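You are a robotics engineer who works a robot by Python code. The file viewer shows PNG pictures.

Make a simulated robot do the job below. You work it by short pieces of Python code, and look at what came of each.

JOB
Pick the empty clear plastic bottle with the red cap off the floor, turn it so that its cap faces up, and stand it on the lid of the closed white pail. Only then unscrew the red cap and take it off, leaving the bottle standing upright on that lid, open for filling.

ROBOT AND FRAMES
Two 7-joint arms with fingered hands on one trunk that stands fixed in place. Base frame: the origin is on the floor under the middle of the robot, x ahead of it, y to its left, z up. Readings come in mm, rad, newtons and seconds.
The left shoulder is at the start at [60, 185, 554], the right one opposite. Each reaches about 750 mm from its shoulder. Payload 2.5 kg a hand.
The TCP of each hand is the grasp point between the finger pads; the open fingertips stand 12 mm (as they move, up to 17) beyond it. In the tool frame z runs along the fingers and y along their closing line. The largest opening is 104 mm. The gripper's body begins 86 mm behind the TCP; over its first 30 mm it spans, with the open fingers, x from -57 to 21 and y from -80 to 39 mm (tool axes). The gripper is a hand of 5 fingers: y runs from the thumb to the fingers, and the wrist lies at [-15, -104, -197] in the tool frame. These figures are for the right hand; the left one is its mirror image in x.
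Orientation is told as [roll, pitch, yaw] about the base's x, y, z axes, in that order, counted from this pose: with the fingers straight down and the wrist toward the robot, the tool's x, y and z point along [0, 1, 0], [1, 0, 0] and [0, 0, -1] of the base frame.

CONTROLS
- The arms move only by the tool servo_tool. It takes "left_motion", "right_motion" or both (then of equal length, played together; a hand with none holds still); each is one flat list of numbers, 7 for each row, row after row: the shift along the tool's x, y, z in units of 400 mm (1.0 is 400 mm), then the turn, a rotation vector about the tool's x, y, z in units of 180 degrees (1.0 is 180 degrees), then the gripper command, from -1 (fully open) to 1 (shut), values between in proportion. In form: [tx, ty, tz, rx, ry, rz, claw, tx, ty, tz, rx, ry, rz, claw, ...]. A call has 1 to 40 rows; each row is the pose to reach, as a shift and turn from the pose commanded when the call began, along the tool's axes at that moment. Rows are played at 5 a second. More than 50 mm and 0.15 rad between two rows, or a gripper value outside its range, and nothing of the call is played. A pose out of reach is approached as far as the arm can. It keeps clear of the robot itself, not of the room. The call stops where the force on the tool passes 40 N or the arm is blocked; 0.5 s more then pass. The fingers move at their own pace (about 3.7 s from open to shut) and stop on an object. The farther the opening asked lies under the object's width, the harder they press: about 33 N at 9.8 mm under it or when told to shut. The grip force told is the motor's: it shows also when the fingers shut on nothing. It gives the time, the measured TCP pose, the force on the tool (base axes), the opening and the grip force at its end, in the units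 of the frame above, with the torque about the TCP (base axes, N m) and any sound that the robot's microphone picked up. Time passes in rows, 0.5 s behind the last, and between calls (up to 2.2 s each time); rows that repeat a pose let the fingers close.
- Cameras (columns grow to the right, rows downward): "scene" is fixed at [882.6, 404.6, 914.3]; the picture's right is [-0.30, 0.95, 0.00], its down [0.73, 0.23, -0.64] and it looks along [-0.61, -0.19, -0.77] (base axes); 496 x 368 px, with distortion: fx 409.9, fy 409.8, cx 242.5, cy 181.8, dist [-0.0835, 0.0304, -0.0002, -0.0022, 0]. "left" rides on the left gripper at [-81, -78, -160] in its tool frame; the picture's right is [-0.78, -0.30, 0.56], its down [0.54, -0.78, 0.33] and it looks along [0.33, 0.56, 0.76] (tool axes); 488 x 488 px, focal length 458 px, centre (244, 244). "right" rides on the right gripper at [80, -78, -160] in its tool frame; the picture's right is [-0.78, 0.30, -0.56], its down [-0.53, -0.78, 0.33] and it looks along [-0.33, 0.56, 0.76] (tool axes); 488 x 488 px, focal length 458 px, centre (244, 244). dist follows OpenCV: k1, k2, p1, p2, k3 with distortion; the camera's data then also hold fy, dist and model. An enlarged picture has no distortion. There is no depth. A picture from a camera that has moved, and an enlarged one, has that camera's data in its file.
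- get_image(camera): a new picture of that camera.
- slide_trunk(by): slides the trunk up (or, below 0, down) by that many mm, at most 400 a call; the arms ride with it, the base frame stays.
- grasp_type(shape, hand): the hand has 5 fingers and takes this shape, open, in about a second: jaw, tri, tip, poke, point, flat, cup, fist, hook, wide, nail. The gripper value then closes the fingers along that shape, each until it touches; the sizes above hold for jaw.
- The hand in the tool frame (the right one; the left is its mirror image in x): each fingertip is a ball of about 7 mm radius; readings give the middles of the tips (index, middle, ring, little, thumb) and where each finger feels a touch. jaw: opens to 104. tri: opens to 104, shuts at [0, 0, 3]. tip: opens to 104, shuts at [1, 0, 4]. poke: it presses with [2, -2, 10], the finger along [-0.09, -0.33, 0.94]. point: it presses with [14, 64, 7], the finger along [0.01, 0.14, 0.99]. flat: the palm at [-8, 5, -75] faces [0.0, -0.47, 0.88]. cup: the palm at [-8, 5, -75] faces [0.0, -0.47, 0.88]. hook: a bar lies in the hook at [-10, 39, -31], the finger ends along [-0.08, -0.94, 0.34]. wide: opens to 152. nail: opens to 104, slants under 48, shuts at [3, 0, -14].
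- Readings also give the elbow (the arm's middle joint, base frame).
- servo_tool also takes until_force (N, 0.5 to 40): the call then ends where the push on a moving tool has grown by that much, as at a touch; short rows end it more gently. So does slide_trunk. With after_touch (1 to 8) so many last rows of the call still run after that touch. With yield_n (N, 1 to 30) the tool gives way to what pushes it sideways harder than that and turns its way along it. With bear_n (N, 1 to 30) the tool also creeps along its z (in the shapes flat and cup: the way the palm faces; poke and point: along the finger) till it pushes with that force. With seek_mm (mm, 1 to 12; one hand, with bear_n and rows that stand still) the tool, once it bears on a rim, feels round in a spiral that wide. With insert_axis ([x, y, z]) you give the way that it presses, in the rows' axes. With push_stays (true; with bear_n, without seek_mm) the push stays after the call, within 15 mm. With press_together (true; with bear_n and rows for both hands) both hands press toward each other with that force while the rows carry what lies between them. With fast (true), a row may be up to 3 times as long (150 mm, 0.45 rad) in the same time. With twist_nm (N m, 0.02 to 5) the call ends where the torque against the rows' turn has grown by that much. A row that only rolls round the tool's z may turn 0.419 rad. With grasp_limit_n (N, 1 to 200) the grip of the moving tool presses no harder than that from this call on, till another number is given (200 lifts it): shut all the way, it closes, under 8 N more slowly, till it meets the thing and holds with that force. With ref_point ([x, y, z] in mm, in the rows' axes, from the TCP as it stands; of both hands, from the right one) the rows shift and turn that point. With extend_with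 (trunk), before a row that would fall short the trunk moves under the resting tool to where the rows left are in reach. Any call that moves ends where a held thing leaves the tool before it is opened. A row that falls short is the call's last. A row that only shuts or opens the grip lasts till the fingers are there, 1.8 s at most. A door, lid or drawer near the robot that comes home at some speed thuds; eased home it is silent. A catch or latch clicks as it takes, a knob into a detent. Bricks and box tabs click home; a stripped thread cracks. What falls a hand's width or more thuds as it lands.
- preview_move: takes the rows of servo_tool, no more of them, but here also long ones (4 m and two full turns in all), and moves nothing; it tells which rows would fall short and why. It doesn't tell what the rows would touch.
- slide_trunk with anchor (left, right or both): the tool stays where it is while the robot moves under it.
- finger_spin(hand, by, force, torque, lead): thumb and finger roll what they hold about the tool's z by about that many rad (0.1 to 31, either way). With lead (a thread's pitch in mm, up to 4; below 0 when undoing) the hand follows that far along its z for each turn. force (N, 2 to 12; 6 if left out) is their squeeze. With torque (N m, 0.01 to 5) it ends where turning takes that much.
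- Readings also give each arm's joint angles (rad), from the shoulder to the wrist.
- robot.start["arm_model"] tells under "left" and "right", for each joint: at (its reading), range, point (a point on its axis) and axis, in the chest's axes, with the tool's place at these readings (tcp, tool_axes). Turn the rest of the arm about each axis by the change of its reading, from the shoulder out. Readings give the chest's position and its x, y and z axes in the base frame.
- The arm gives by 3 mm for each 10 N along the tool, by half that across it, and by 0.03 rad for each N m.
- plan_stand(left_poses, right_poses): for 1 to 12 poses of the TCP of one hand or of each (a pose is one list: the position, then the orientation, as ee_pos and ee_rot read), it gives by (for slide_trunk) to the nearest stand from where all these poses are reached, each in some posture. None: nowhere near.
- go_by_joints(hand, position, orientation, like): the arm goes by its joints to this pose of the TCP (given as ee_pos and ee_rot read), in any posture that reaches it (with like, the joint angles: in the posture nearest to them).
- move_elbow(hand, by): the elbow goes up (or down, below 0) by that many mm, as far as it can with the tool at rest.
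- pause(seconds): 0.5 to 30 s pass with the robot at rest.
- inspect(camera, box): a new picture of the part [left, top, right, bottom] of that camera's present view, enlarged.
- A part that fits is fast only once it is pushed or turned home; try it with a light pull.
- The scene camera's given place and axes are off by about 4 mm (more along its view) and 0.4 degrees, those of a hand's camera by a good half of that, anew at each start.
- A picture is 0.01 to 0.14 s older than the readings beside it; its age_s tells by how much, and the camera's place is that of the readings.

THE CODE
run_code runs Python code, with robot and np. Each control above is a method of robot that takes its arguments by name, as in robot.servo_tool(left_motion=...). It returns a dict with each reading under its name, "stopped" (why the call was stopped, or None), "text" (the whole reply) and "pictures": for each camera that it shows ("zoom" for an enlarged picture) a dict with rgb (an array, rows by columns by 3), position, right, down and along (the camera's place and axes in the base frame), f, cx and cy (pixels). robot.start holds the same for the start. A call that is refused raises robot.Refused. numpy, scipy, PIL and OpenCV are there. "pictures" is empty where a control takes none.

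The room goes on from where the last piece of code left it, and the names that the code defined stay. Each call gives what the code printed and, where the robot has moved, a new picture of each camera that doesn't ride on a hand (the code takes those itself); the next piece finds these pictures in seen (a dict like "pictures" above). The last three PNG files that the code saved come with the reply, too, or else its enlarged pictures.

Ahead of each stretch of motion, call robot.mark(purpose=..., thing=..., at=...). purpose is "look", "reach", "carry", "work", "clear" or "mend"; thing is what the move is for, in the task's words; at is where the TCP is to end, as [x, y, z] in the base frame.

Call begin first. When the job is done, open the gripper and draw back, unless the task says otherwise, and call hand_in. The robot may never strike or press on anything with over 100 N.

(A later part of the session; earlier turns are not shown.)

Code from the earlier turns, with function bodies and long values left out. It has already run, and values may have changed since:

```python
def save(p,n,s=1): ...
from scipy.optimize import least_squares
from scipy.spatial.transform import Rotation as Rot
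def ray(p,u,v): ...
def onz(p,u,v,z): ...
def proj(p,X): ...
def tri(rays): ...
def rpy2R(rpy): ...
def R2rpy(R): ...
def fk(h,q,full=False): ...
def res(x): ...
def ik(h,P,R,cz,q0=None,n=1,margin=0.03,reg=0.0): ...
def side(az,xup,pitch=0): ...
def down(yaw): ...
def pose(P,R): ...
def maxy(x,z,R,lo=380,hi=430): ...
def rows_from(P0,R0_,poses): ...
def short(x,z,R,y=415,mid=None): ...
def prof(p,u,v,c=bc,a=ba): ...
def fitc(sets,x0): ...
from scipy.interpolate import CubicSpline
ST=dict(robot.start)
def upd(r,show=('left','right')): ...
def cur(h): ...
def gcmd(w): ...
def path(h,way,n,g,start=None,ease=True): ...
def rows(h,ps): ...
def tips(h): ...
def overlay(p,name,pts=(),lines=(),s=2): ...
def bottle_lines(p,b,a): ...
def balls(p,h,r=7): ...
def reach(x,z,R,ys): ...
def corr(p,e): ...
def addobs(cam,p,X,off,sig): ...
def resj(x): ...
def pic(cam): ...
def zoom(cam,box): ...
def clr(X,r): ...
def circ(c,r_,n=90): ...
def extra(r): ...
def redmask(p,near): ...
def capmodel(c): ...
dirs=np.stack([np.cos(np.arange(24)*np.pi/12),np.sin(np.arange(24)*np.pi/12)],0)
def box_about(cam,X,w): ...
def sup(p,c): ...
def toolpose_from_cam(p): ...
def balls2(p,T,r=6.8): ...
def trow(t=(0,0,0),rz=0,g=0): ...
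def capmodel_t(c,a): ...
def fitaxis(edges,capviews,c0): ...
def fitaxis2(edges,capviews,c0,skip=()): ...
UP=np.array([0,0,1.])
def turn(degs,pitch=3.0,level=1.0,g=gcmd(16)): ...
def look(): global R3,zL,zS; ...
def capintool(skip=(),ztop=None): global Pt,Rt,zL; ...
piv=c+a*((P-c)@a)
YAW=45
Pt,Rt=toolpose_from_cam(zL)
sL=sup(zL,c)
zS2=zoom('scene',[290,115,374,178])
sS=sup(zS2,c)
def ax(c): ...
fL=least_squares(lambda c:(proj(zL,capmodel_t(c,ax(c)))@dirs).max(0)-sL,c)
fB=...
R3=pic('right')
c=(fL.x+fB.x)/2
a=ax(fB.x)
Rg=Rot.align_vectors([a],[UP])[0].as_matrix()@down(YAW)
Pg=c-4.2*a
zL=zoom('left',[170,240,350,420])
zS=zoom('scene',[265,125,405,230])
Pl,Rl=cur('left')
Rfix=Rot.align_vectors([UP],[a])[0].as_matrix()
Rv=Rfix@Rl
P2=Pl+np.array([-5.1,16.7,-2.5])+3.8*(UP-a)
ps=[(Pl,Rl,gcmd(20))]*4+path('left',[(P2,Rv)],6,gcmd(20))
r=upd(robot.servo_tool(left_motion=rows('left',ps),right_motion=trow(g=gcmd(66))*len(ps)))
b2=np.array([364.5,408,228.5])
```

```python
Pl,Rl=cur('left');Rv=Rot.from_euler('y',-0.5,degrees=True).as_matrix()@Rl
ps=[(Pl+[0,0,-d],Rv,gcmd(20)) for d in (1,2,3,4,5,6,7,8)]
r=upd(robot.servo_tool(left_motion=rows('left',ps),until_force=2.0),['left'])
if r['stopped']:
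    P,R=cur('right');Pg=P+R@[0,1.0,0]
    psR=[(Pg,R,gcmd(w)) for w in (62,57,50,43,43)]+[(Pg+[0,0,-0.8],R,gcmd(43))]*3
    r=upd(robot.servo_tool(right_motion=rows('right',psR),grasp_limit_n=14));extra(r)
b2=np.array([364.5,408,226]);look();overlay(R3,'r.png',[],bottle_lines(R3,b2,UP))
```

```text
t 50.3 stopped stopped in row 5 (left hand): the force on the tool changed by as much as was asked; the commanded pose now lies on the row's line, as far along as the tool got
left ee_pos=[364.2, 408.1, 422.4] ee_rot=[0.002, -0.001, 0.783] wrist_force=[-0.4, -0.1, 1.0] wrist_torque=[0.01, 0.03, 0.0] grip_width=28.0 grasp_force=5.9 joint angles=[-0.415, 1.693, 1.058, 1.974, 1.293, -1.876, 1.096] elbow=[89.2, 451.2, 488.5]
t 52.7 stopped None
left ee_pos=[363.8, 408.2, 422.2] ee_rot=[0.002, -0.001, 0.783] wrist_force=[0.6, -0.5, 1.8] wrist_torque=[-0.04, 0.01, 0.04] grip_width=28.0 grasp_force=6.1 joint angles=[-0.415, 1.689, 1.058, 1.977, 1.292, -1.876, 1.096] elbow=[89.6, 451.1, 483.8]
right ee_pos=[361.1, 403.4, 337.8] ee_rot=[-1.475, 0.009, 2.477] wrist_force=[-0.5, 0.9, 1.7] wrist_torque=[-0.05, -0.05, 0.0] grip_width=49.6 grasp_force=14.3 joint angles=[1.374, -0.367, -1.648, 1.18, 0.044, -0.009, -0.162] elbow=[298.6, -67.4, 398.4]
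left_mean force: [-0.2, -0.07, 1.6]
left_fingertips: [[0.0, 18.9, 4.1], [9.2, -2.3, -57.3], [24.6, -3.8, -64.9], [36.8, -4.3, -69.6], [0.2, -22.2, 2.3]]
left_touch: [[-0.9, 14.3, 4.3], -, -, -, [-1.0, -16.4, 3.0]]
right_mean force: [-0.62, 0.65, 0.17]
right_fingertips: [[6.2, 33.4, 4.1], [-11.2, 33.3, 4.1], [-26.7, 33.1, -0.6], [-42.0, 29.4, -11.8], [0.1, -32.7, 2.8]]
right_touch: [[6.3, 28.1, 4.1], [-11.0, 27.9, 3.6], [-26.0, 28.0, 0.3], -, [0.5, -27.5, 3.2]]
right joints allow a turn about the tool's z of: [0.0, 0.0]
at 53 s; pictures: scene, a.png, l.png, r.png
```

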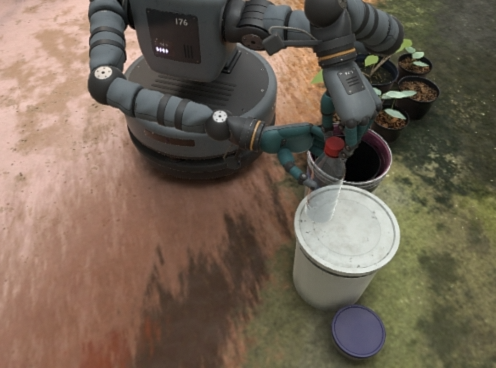

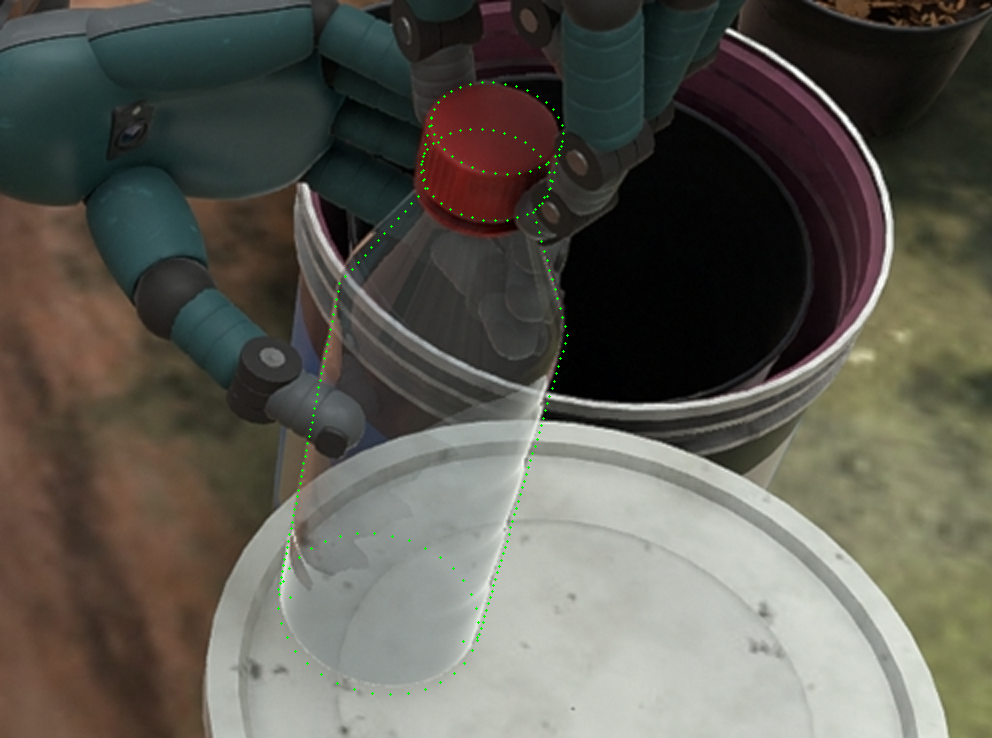

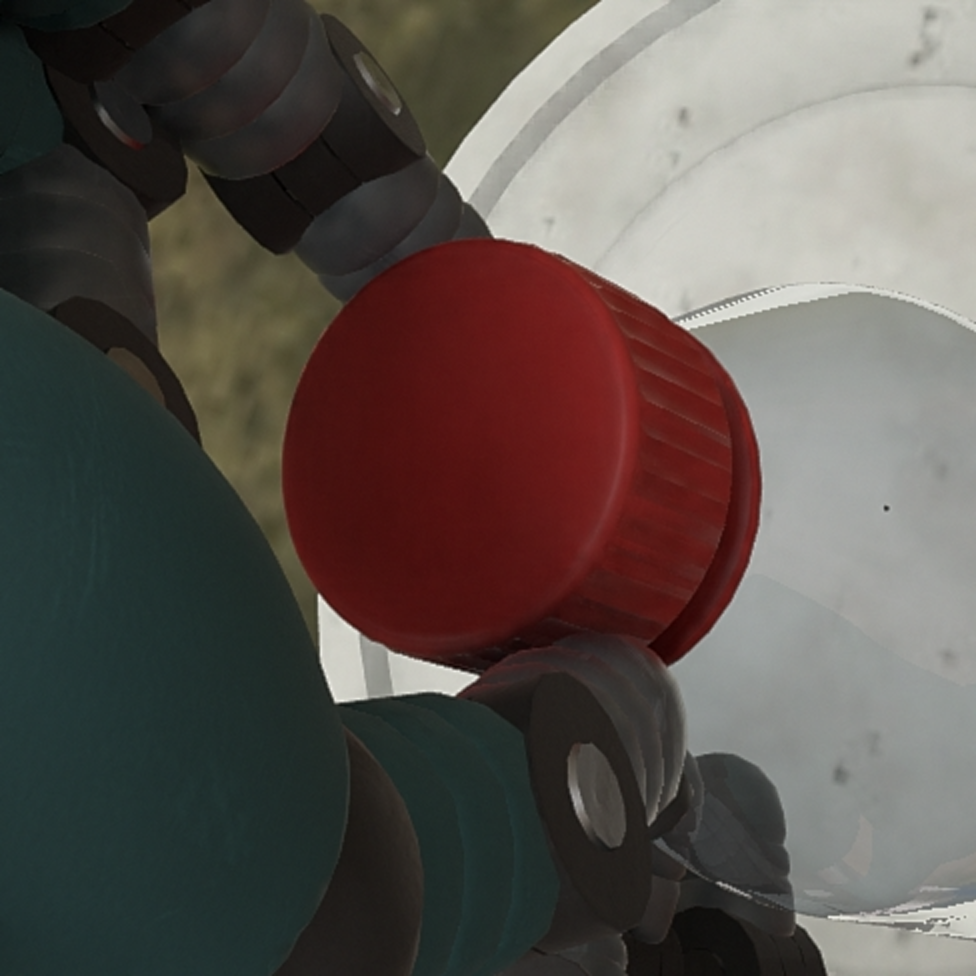

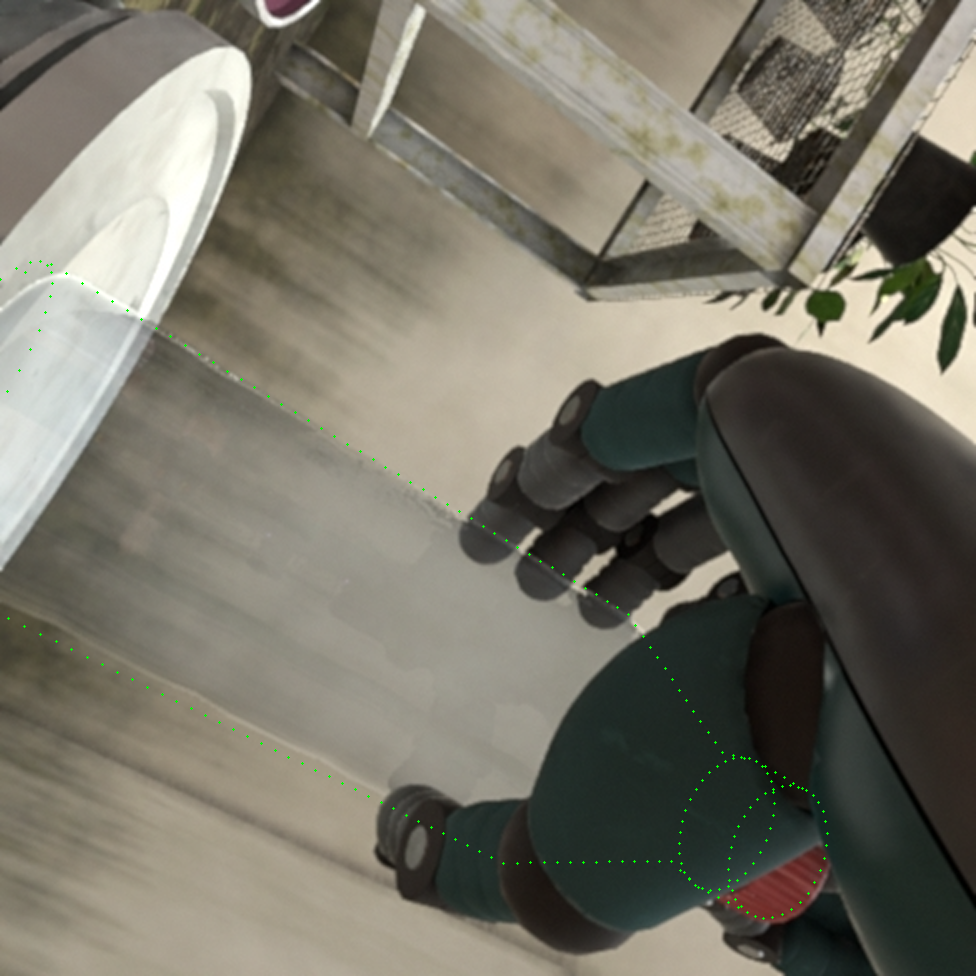

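```python
robot.mark(purpose='work',thing='red cap',at=[364,408,426])
r=upd(robot.finger_spin(hand='left',by=-2.5,force=5,lead=-3));extra(r)
look()
```

```text
t 69.2 stopped None
left ee_pos=[365.6, 409.9, 423.9] ee_rot=[-0.006, -0.004, 1.164] wrist_force=[0.0, -0.4, 0.4] wrist_torque=[-0.04, -0.01, 0.01] grip_width=38.6 grasp_force=0.0 joint angles=[-0.072, 1.984, 0.496, 1.929, 1.442, -1.81, 1.548] elbow=[87.7, 428.6, 561.8]
right ee_pos=[361.5, 403.2, 337.9] ee_rot=[-1.477, 0.006, 2.479] wrist_force=[-1.6, -1.1, 2.6] wrist_torque=[0.01, 0.06, 0.0] grip_width=49.0 grasp_force=13.6 joint angles=[1.379, -0.365, -1.648, 1.187, 0.045, -0.01, -0.161] elbow=[301.0, -69.6, 392.3]
left_mean force: [-0.28, -0.31, 0.4]
left_fingertips: [[0.2, 26.0, 4.0], [7.8, -4.0, -48.1], [25.5, -7.0, -57.0], [37.0, -7.4, -63.1], [-0.5, -27.1, 3.1]]
right_mean force: [-0.27, 0.36, 2.75]
right_fingertips: [[6.2, 33.4, 4.1], [-11.2, 33.3, 4.1], [-28.3, 32.0, -0.3], [-42.0, 29.4, -11.8], [0.1, -32.7, 2.8]]
right_touch: [[6.8, 28.2, 4.3], [-11.4, 26.9, 3.7], [-26.0, 26.4, 0.4], -, [-1.1, -27.8, 2.9]]
fingers rolled: -2.496
strokes: 2
at 69 s; pictures: scene, a.png, r.png, l.png
```

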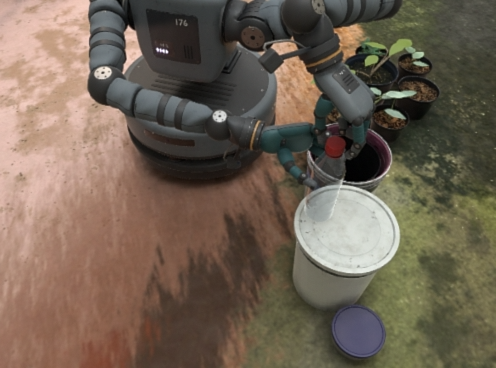

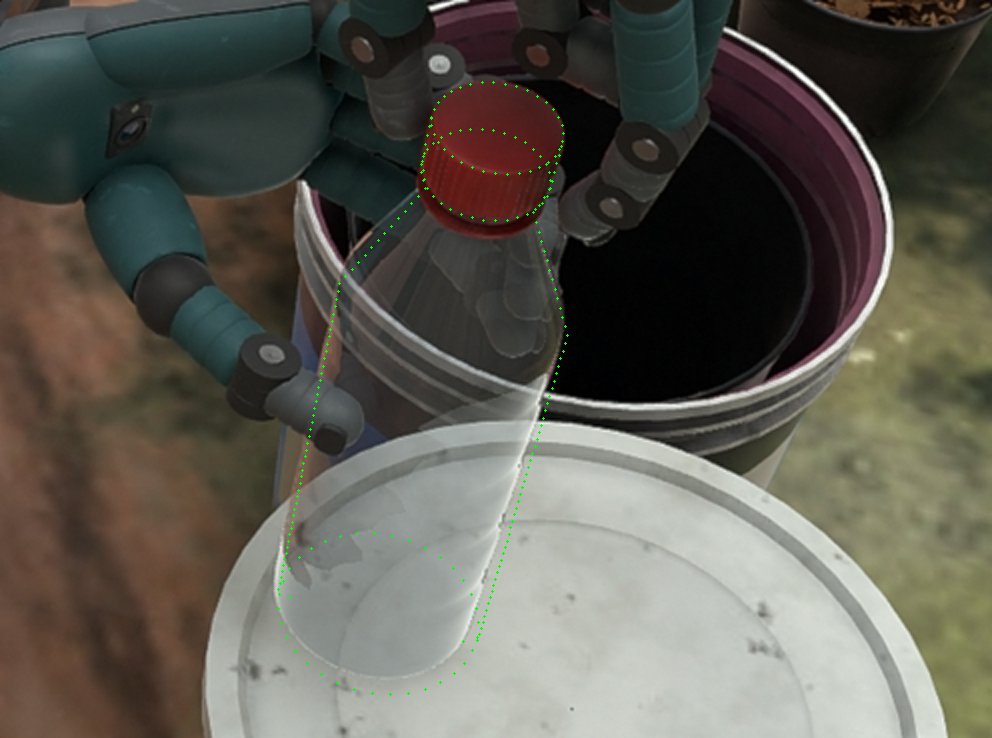

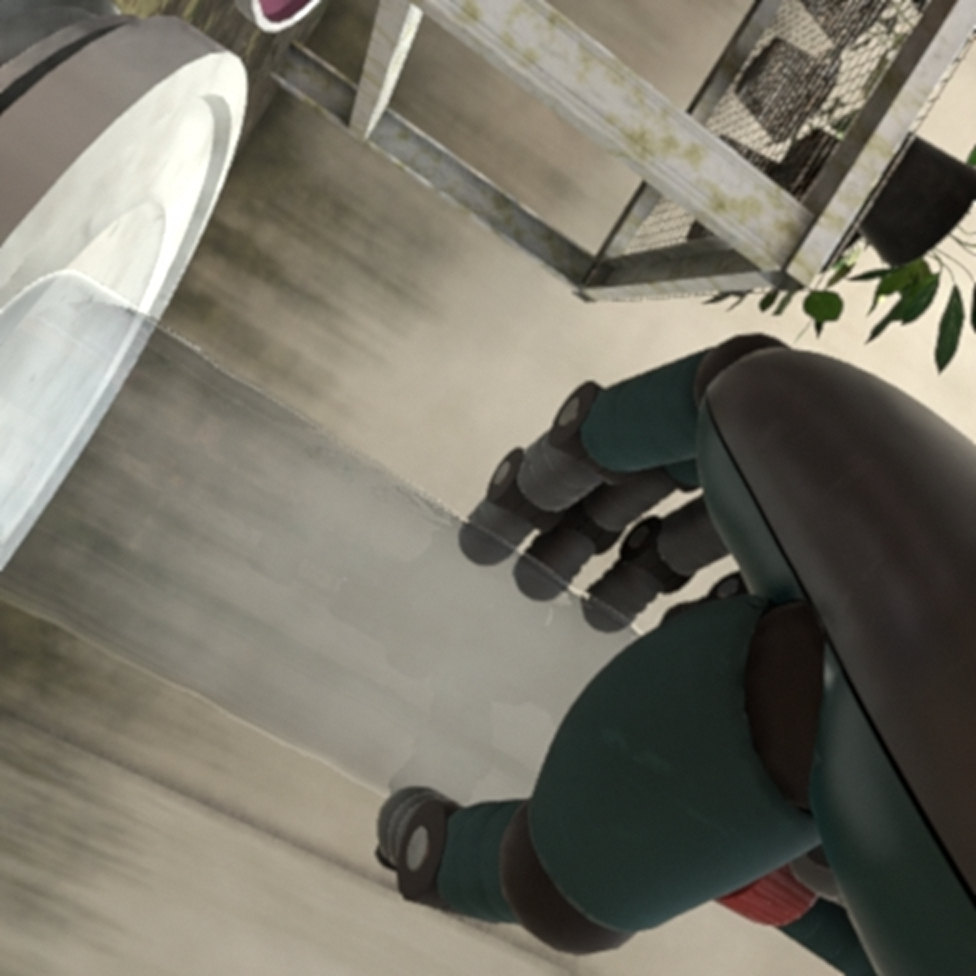

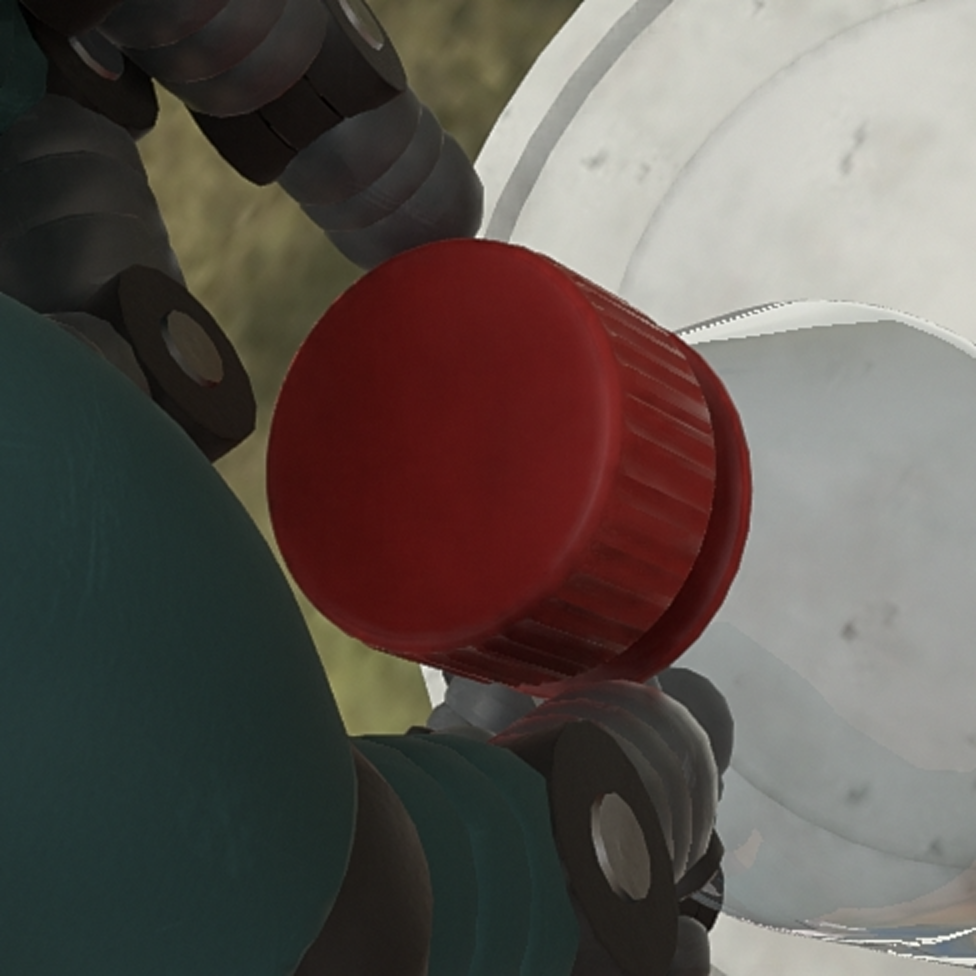

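```python
r=upd(robot.finger_spin(hand='left',by=-4.0,force=5,lead=-3));extra(r)
look()
```

```text
t 87.4 stopped it has come off its thread and is still held
left ee_pos=[366.0, 406.7, 430.0] ee_rot=[-0.001, -0.007, 2.026] wrist_force=[0.1, -1.5, 0.1] wrist_torque=[0.01, 0.04, 0.01] grip_width=27.7 grasp_force=4.9 joint angles=[-0.346, 2.409, 0.387, 1.559, 1.841, -1.929, 2.227] elbow=[149.5, 359.2, 632.2]
right ee_pos=[362.0, 404.0, 336.6] ee_rot=[-1.478, 0.01, 2.476] wrist_force=[0.1, -0.2, 5.1] wrist_torque=[-0.01, -0.06, 0.02] grip_width=49.9 grasp_force=13.8 joint angles=[1.375, -0.368, -1.648, 1.182, 0.042, -0.009, -0.164] elbow=[300.9, -67.6, 392.7]
left_fingertips: [[-0.5, 22.3, 3.6], [9.3, -2.6, -56.9], [25.0, -4.7, -64.3], [36.7, -6.5, -68.4], [0.2, -20.2, 3.0]]
left_touch: [[-0.8, 17.1, 4.0], -, -, -, [-0.1, -13.8, 3.0]]
right_fingertips: [[4.3, 32.8, 4.2], [-11.2, 33.3, 4.1], [-28.3, 32.0, -0.3], [-42.0, 29.4, -11.8], [-0.8, -33.0, 3.1]]
right_touch: [[5.6, 28.2, 3.8], [-11.0, 27.6, 3.3], [-27.3, 29.1, -0.3], -, [-1.0, -27.6, 3.8]]
fingers rolled: -3.997
strokes: 2
stopped: it has come off its thread and is still held
at 87 s; pictures: scene, a.png, r.png, l.png
```

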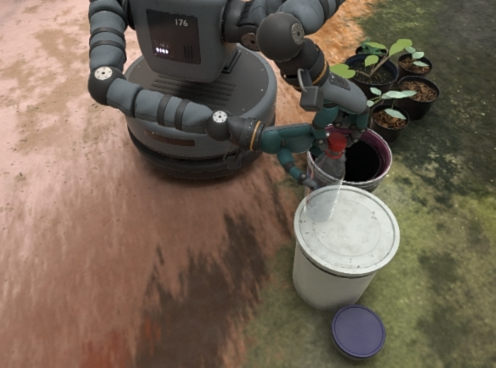

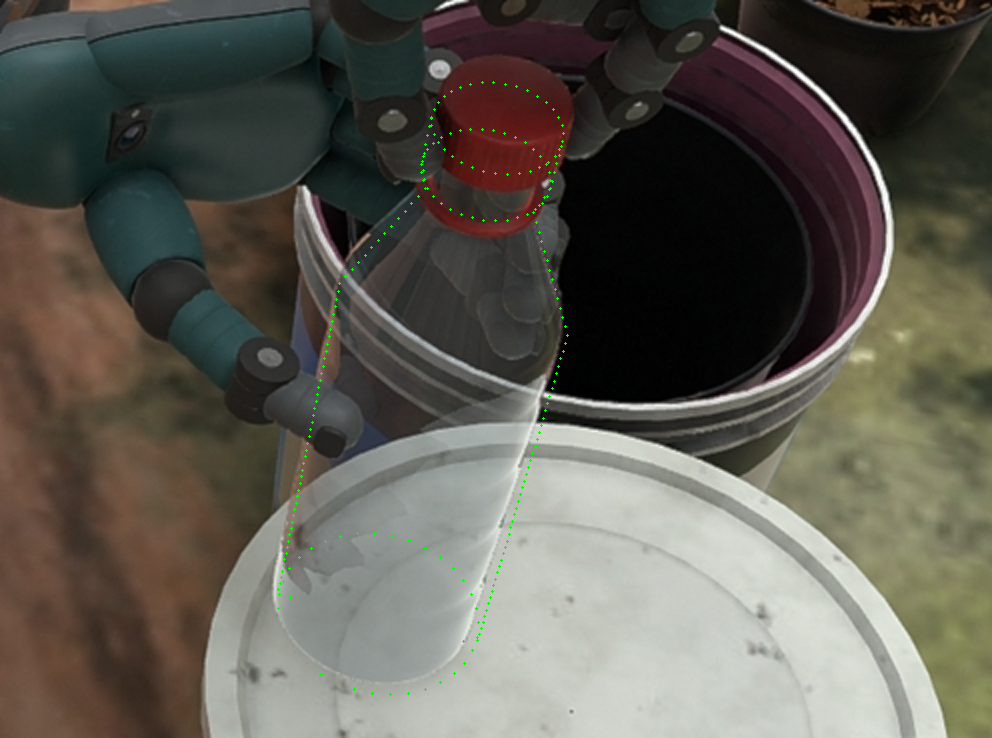

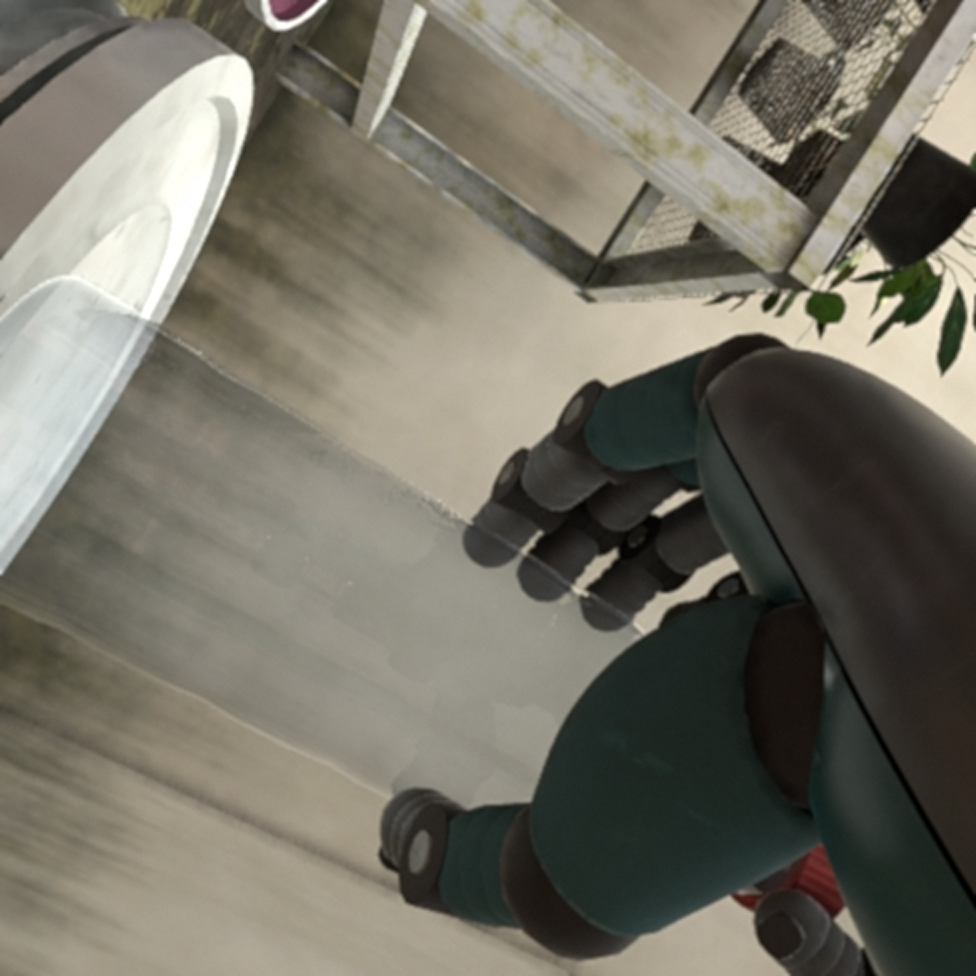

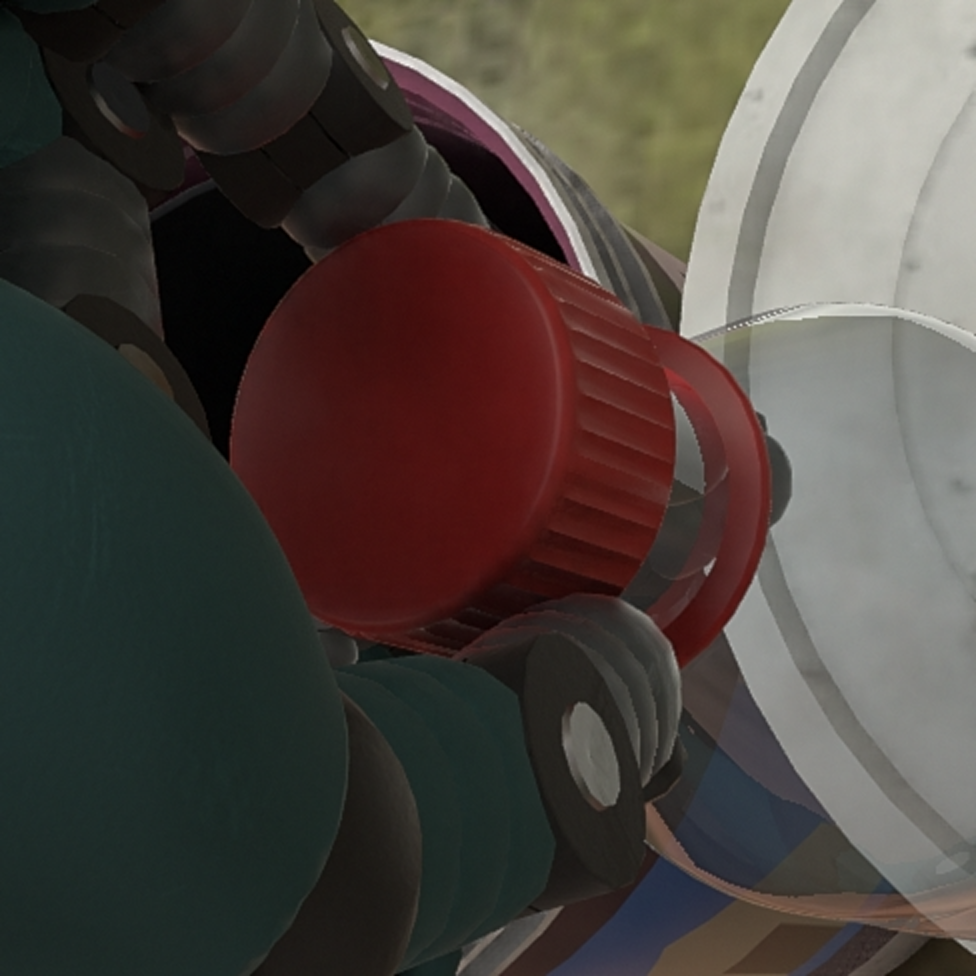

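```python
Pl,Rl=cur('left');y0=np.degrees(ST['left_ee_rot'][2]);gc=gcmd(20)
lift=[(Pl+[0,0,d],Rl,gc) for d in (4,10,18)]
n=24;tt=np.arange(1,n+1)/n
cs_=CubicSpline([0,0.12,0.35,0.58,0.8,1],[Pl+[0,0,18],Pl+[2,8,36],[383,468,455],[395,507,400],[398,514,315],[398,514,252]],bc_type='natural')
u=np.clip(tt/0.9,0,1);yaws=y0+(-35-y0)*(0.65*u+0.35*(3*u*u-2*u**3))
psC=lift+[(cs_(t_),down(y),gc) for t_,y in zip(tt,yaws)]
B=np.array([363,407])
for P_,R_,g_ in psC:
    o=[]
    for nm,pt,rr in (('cam',[-81,-78,-160],35),('wrist',[15,-104,-197],50),('palm',[15,-45,-100],45),('thumb',[0,-50,-40],18),('cap',[0,0,4],25)):
        X=P_+R_@pt;o.append(round(np.hypot(max(np.linalg.norm(X[:2]-B)-30,0),max(X[2]-427,0))-rr))
    print(P_.round(),o)
mL=rows('left',psC);print(robot.preview_move(left_motion=mL)['text'],np.abs(np.diff(yaws)).max())
```

```text
[366. 407. 434.] [152, 168, 63, 34, -22]
[366. 407. 440.] [158, 173, 69, 39, -16]
[366. 407. 448.] [165, 181, 77, 46, -8]
[366. 408. 455.] [172, 187, 84, 53, -1]
[367. 411. 462.] [177, 193, 90, 59, 6]
[368. 415. 466.] [181, 196, 95, 63, 10]
[370. 422. 469.] [182, 196, 97, 64, 13]
[373. 432. 469.] [180, 194, 97, 64, 13]
[376. 442. 467.] [175, 190, 95, 62, 11]
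[379. 453. 463.] [169, 184, 91, 58, 12]
[382. 464. 457.] [161, 178, 85, 52, 15]
[385. 474. 451.] [152, 172, 80, 46, 20]
[387. 483. 443.] [142, 165, 74, 39, 26]
[390. 491. 434.] [132, 158, 70, 35, 33]
[392. 498. 424.] [122, 152, 65, 34, 40]
[394. 503. 412.] [110, 145, 62, 37, 46]
[395. 507. 399.] [97, 139, 59, 42, 50]
[396. 510. 384.] [82, 132, 56, 51, 53]
[397. 512. 368.] [68, 126, 55, 59, 56]
[397. 513. 351.] [56, 121, 55, 66, 57]
[398. 514. 334.] [48, 117, 58, 72, 57]
[398. 514. 318.] [43, 114, 62, 77, 58]
[398. 514. 303.] [44, 112, 66, 82, 58]
[398. 514. 289.] [47, 112, 69, 86, 58]
[398. 514. 276.] [49, 111, 70, 88, 58]
[398. 514. 264.] [49, 107, 70, 88, 58]
[398. 514. 252.] [49, 105, 70, 88, 58]
every row is in reach
left fingertips at the last pose, as now bent (base frame): [[416.0, 503.0, 248.0], [400.0, 524.0, 309.0], [408.0, 539.0, 316.0], [414.0, 549.0, 321.0], [381.0, 527.0, 249.0]] 8.213083222390381
at 87 s; pictures: scene
```

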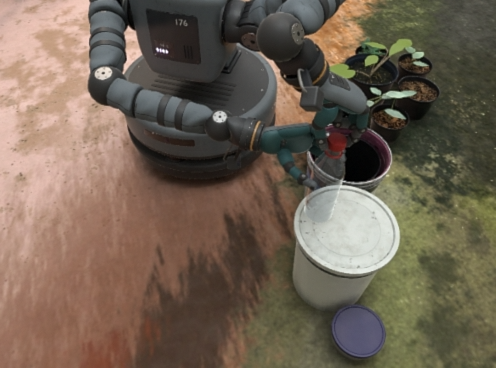

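```python
robot.mark(purpose='carry',thing='red cap',at=[398,514,238])
r=upd(robot.servo_tool(left_motion=mL,grasp_limit_n=6));extra(r)
zS=zoom('scene',[245,100,445,290]);overlay(zS,'a.png');overlay(pic('left'),'l.png');overlay(pic('right'),'r.png')
```

```text
t 93.4 stopped None
left ee_pos=[397.2, 519.0, 248.8] ee_rot=[0.006, -0.003, -0.607] wrist_force=[0.4, 0.6, 0.6] wrist_torque=[0.03, 0.02, 0.0] grip_width=26.6 grasp_force=5.9 joint angles=[-0.576, 1.751, 0.307, 1.012, 2.47, -1.169, -1.288] elbow=[103.6, 451.8, 481.1]
right ee_pos=[362.0, 403.9, 336.5] ee_rot=[-1.48, 0.011, 2.476] wrist_force=[-0.8, -1.2, 5.2] wrist_torque=[-0.05, -0.05, 0.0] grip_width=49.8 grasp_force=13.7 joint angles=[1.361, -0.367, -1.646, 1.18, 0.035, -0.007, -0.171] elbow=[298.2, -69.7, 397.3]
left_fingertips: [[-0.8, 21.7, 4.2], [9.0, -2.4, -59.2], [24.6, -5.1, -64.7], [35.9, -6.1, -69.5], [-1.6, -20.3, 2.1]]
left_touch: [[-0.1, 16.9, 4.1], -, -, -, [-1.3, -14.7, 2.9]]
right_fingertips: [[4.3, 32.8, 4.2], [-11.2, 33.3, 4.1], [-28.3, 32.0, -0.3], [-42.0, 29.4, -11.8], [-0.8, -33.0, 3.1]]
right_touch: [[4.9, 27.9, 3.7], [-11.7, 28.1, 3.3], [-26.9, 27.3, -1.3], -, [-1.0, -27.7, 2.6]]
left joints allow a turn about the tool's z of: [0.349, -0.175]
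at 93 s; pictures: scene, a.png, l.png, r.png
```

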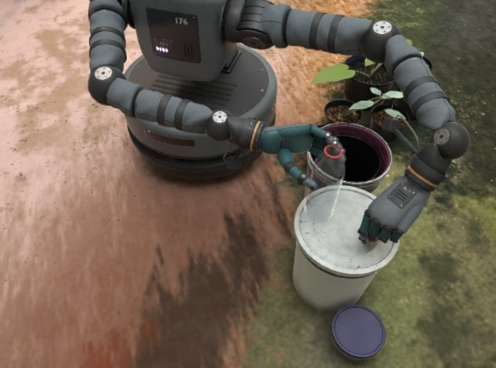

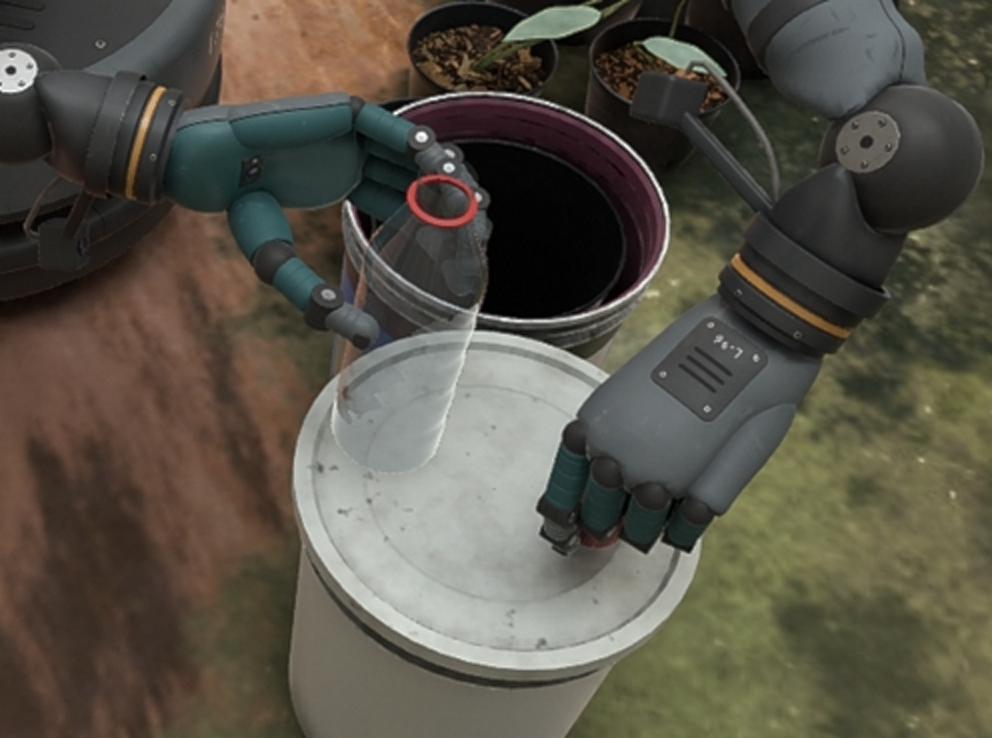

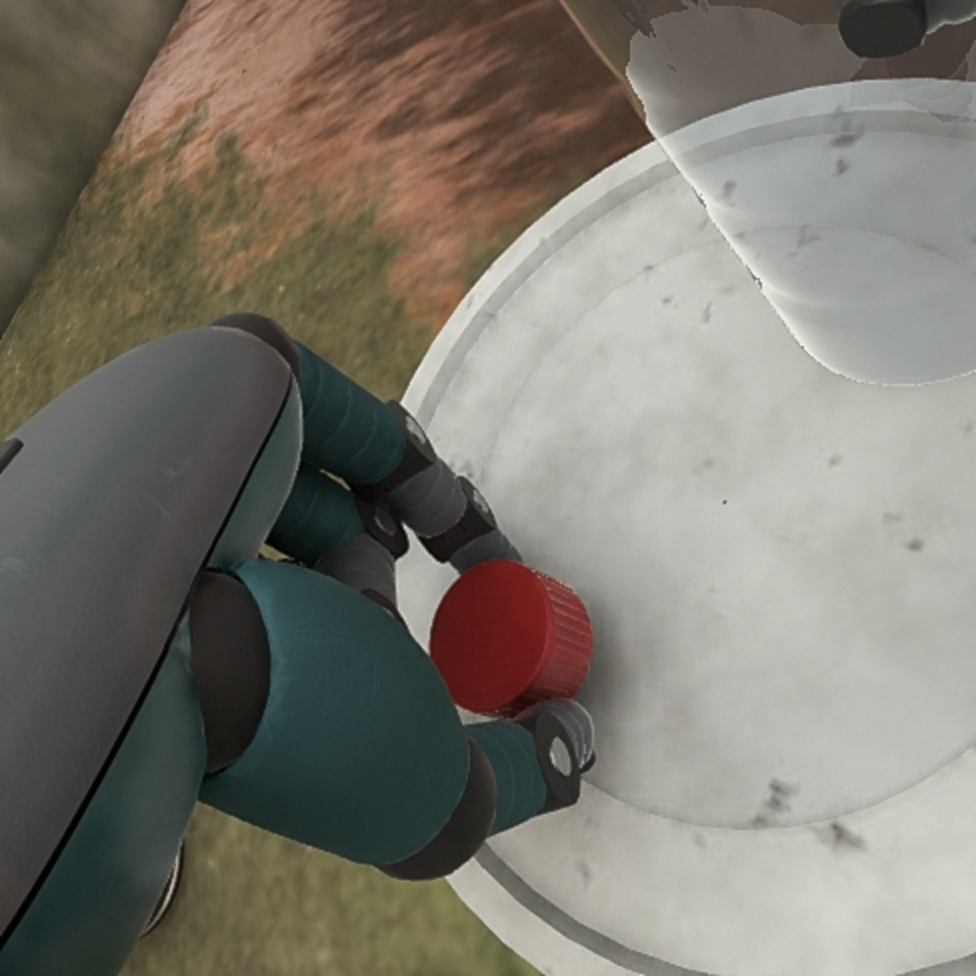

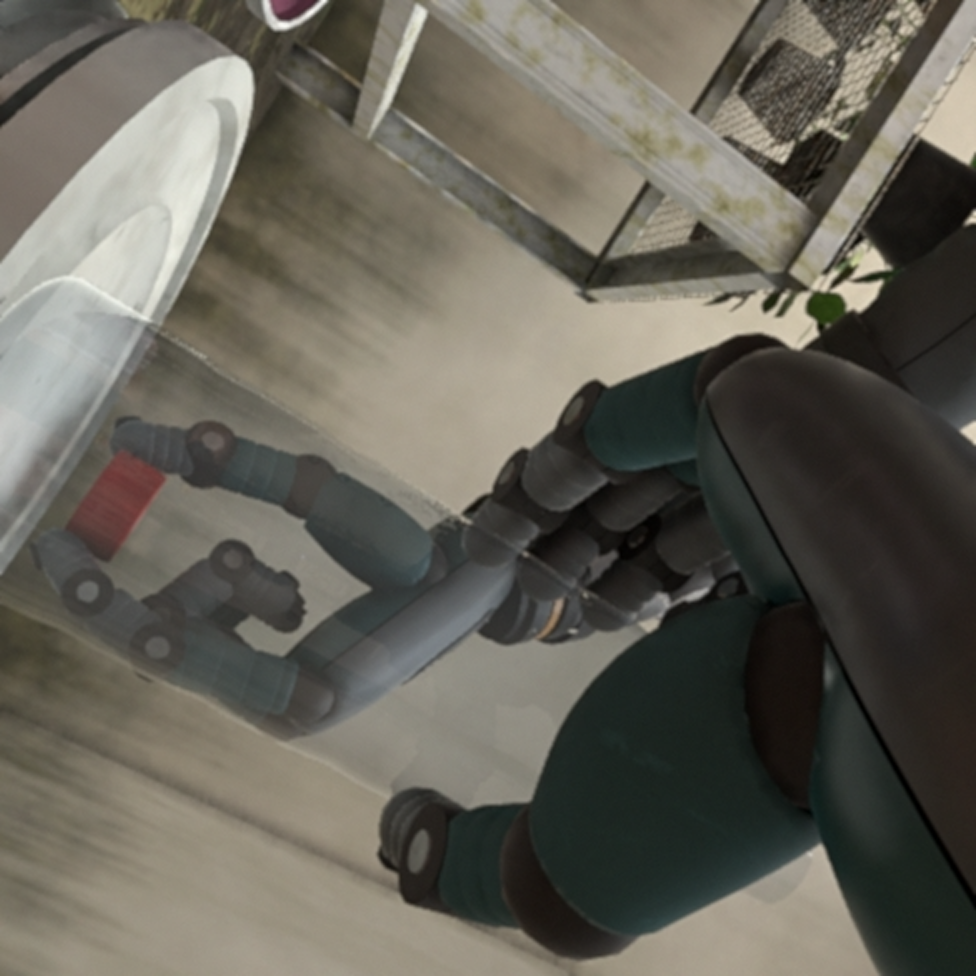

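```python
Pl,Rl=cur('left')
ps=[(Pl+[-0.5,-min(4,d*0.6),-d],Rl,gc) for d in (4,7,9,10.5,12,13.5,15,16.5,18)]
m=rows('left',ps);print(robot.preview_move(left_motion=m)['text'][:100])
r=upd(robot.servo_tool(left_motion=m,until_force=2.0));extra(r)
overlay(zoom('right',[0,170,150,320]),'r.png');overlay(pic('left'),'l.png')
```

```text
every row is in reach
left fingertips at the last pose, as now bent (base frame): [[415.0, 498.0, 23
t 95.2 stopped stopped in row 7 (left hand): the force on the tool changed by as much as was asked; the commanded pose now lies on the row's line, as far along as the tool got
left ee_pos=[398.4, 512.8, 241.9] ee_rot=[0.004, -0.001, -0.607] wrist_force=[0.0, -0.2, -0.4] wrist_torque=[-0.05, 0.02, -0.03] grip_width=26.6 grasp_force=5.9 joint angles=[-0.581, 1.738, 0.304, 1.047, 2.461, -1.136, -1.278] elbow=[104.7, 450.0, 480.7]
right ee_pos=[362.3, 404.0, 336.9] ee_rot=[-1.479, 0.011, 2.473] wrist_force=[0.9, -0.9, 3.5] wrist_torque=[0.0, -0.01, -0.01] grip_width=49.8 grasp_force=13.3 joint angles=[1.367, -0.367, -1.649, 1.18, 0.037, -0.009, -0.169] elbow=[302.9, -72.0, 397.0]
left_fingertips: [[-0.8, 21.0, 4.0], [9.0, -2.4, -59.2], [24.6, -5.1, -64.7], [35.9, -6.1, -69.5], [0.0, -19.5, 2.6]]
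left_touch: [[-1.6, 16.8, 3.6], -, -, -, [-1.4, -14.7, 3.0]]
right_fingertips: [[4.3, 32.8, 4.2], [-11.2, 33.3, 4.1], [-28.3, 32.0, -0.3], [-42.0, 29.4, -11.8], [0.4, -32.9, 3.0]]
right_touch: [[5.4, 28.0, 4.8], [-11.1, 28.2, 3.2], [-26.7, 27.6, -0.6], -, [-0.2, -27.6, 3.2]]
left joints allow a turn about the tool's z of: [0.349, 0.0]
stopped in row 7 (left hand): the force on the tool changed by as much as was asked; the commanded pose now lies on the row's line, as far along as the tool got
at 95 s; pictures: scene, r.png, l.png
```

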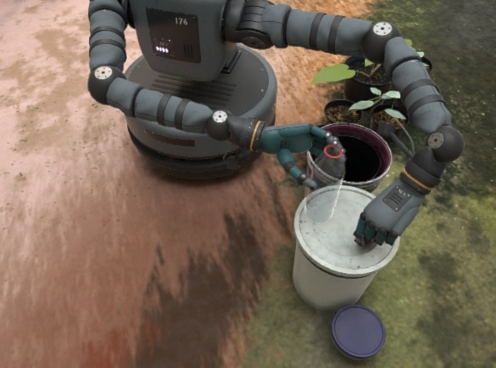

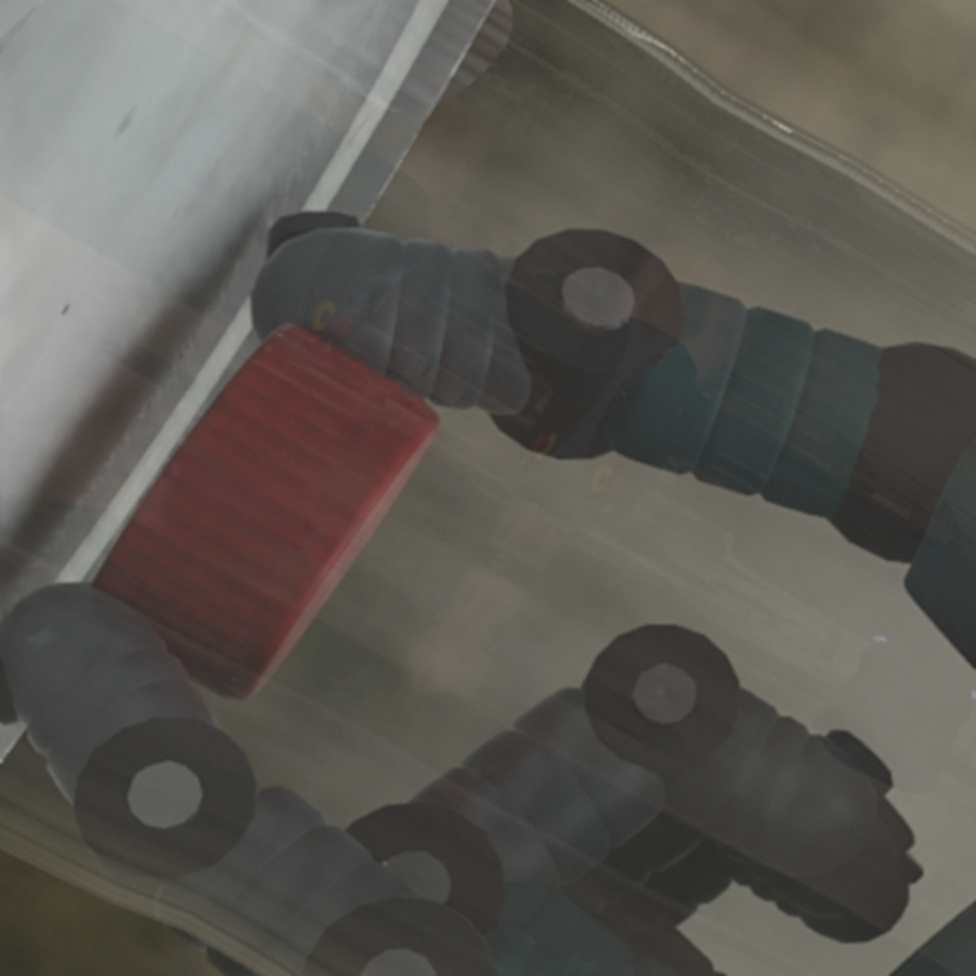

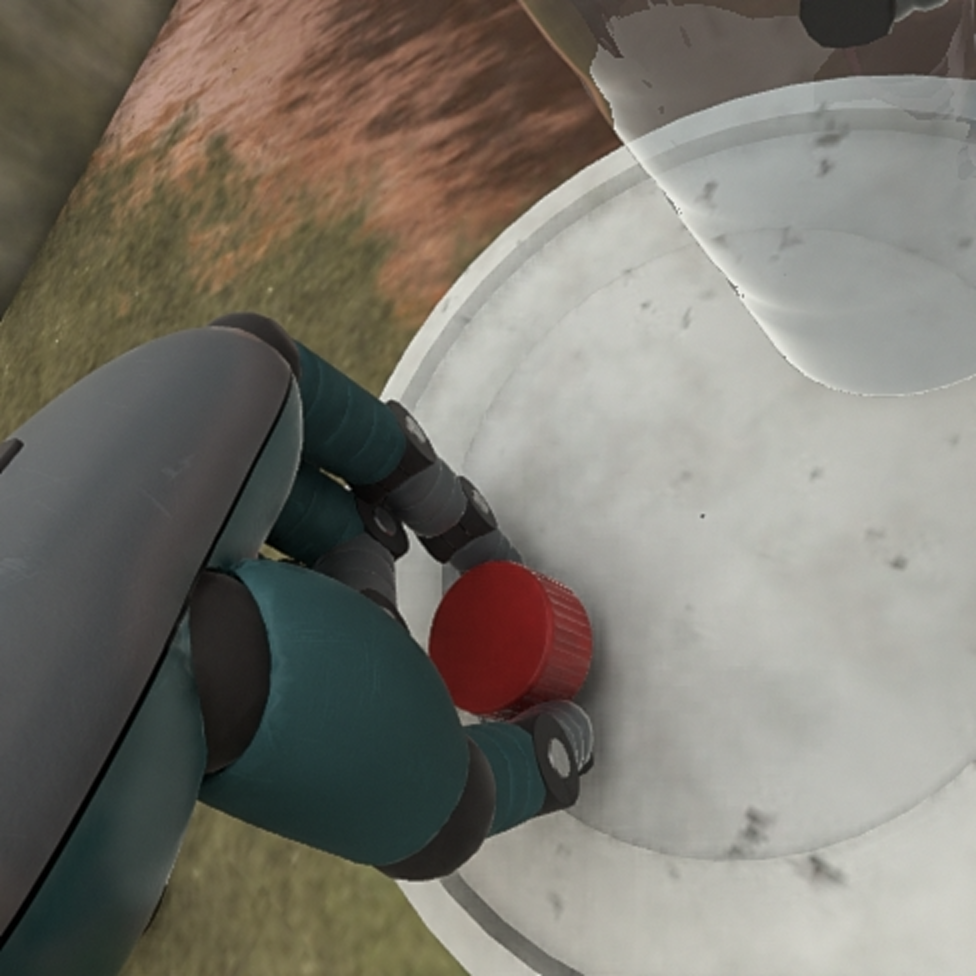

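```python
Pl,Rl=cur('left');P,R=cur('right')
robot.mark(purpose='clear',thing='red cap and bottle',at=[398,513,270])
psL=[(Pl+[0,0,d],Rl,gcmd(w)) for d,w in ((-2.5,20),(-3.8,20),(-3.8,28),(-3.8,35),(-3.5,42),(-2,48),(4,54),(14,58),(28,60))]
psR=[(P+[0,0,d],R,gcmd(w)) for d,w in ((0.4,43),(0.7,45),(0.7,49),(0.7,53),(0.7,57),(0.7,62),(0.7,68),(0.7,74),(0.7,80))]
mL=rows('left',psL);mR=rows('right',psR);t=robot.preview_move(left_motion=mL,right_motion=mR)['text'];print(t[:200])
if t.startswith('every'):
    r=upd(robot.servo_tool(left_motion=mL,right_motion=mR));extra(r)
    zS=zoom('scene',[245,100,445,290]);overlay(zS,'a.png');overlay(pic('left'),'l.png');overlay(pic('right'),'r.png')
```

```text
every row is in reach
left fingertips at the last pose, as now bent (base frame): [[414.0, 498.0, 264.0], [401.0, 520.0, 327.0], [408.0, 534.0, 333.0], [413.0, 545.0, 338.0], [381.0, 523.0, 265.0]]
ri
t 98.1 stopped None
left ee_pos=[398.4, 512.7, 268.8] ee_rot=[0.006, -0.003, -0.607] wrist_force=[-0.1, 0.2, 1.2] wrist_torque=[-0.01, -0.01, -0.03] grip_width=59.6 grasp_force=0.0 joint angles=[-0.461, 1.735, 0.293, 1.054, 2.381, -1.208, -1.208] elbow=[97.3, 447.7, 481.6]
right ee_pos=[360.0, 402.1, 337.4] ee_rot=[-1.479, 0.01, 2.475] wrist_force=[0.6, -1.1, 0.4] wrist_torque=[0.03, 0.01, -0.03] grip_width=80.4 grasp_force=0.2 joint angles=[1.367, -0.363, -1.648, 1.187, 0.038, -0.01, -0.168] elbow=[301.0, -71.1, 394.2]
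left_fingertips: [[-0.1, 36.8, 3.4], [9.0, -4.5, -47.3], [25.7, -7.0, -54.5], [36.2, -8.3, -62.2], [0.3, -37.2, 3.3]]
right_fingertips: [[5.5, 46.9, 3.9], [-11.6, 46.9, 4.1], [-28.2, 48.4, 0.1], [-42.5, 45.7, -13.4], [0.4, -47.3, 2.7]]
left joints allow a turn about the tool's z of: [0.349, -0.175]
right joints allow a turn about the tool's z of: [0.0, 0.0]
at 98 s; pictures: scene, a.png, l.png, r.png
```

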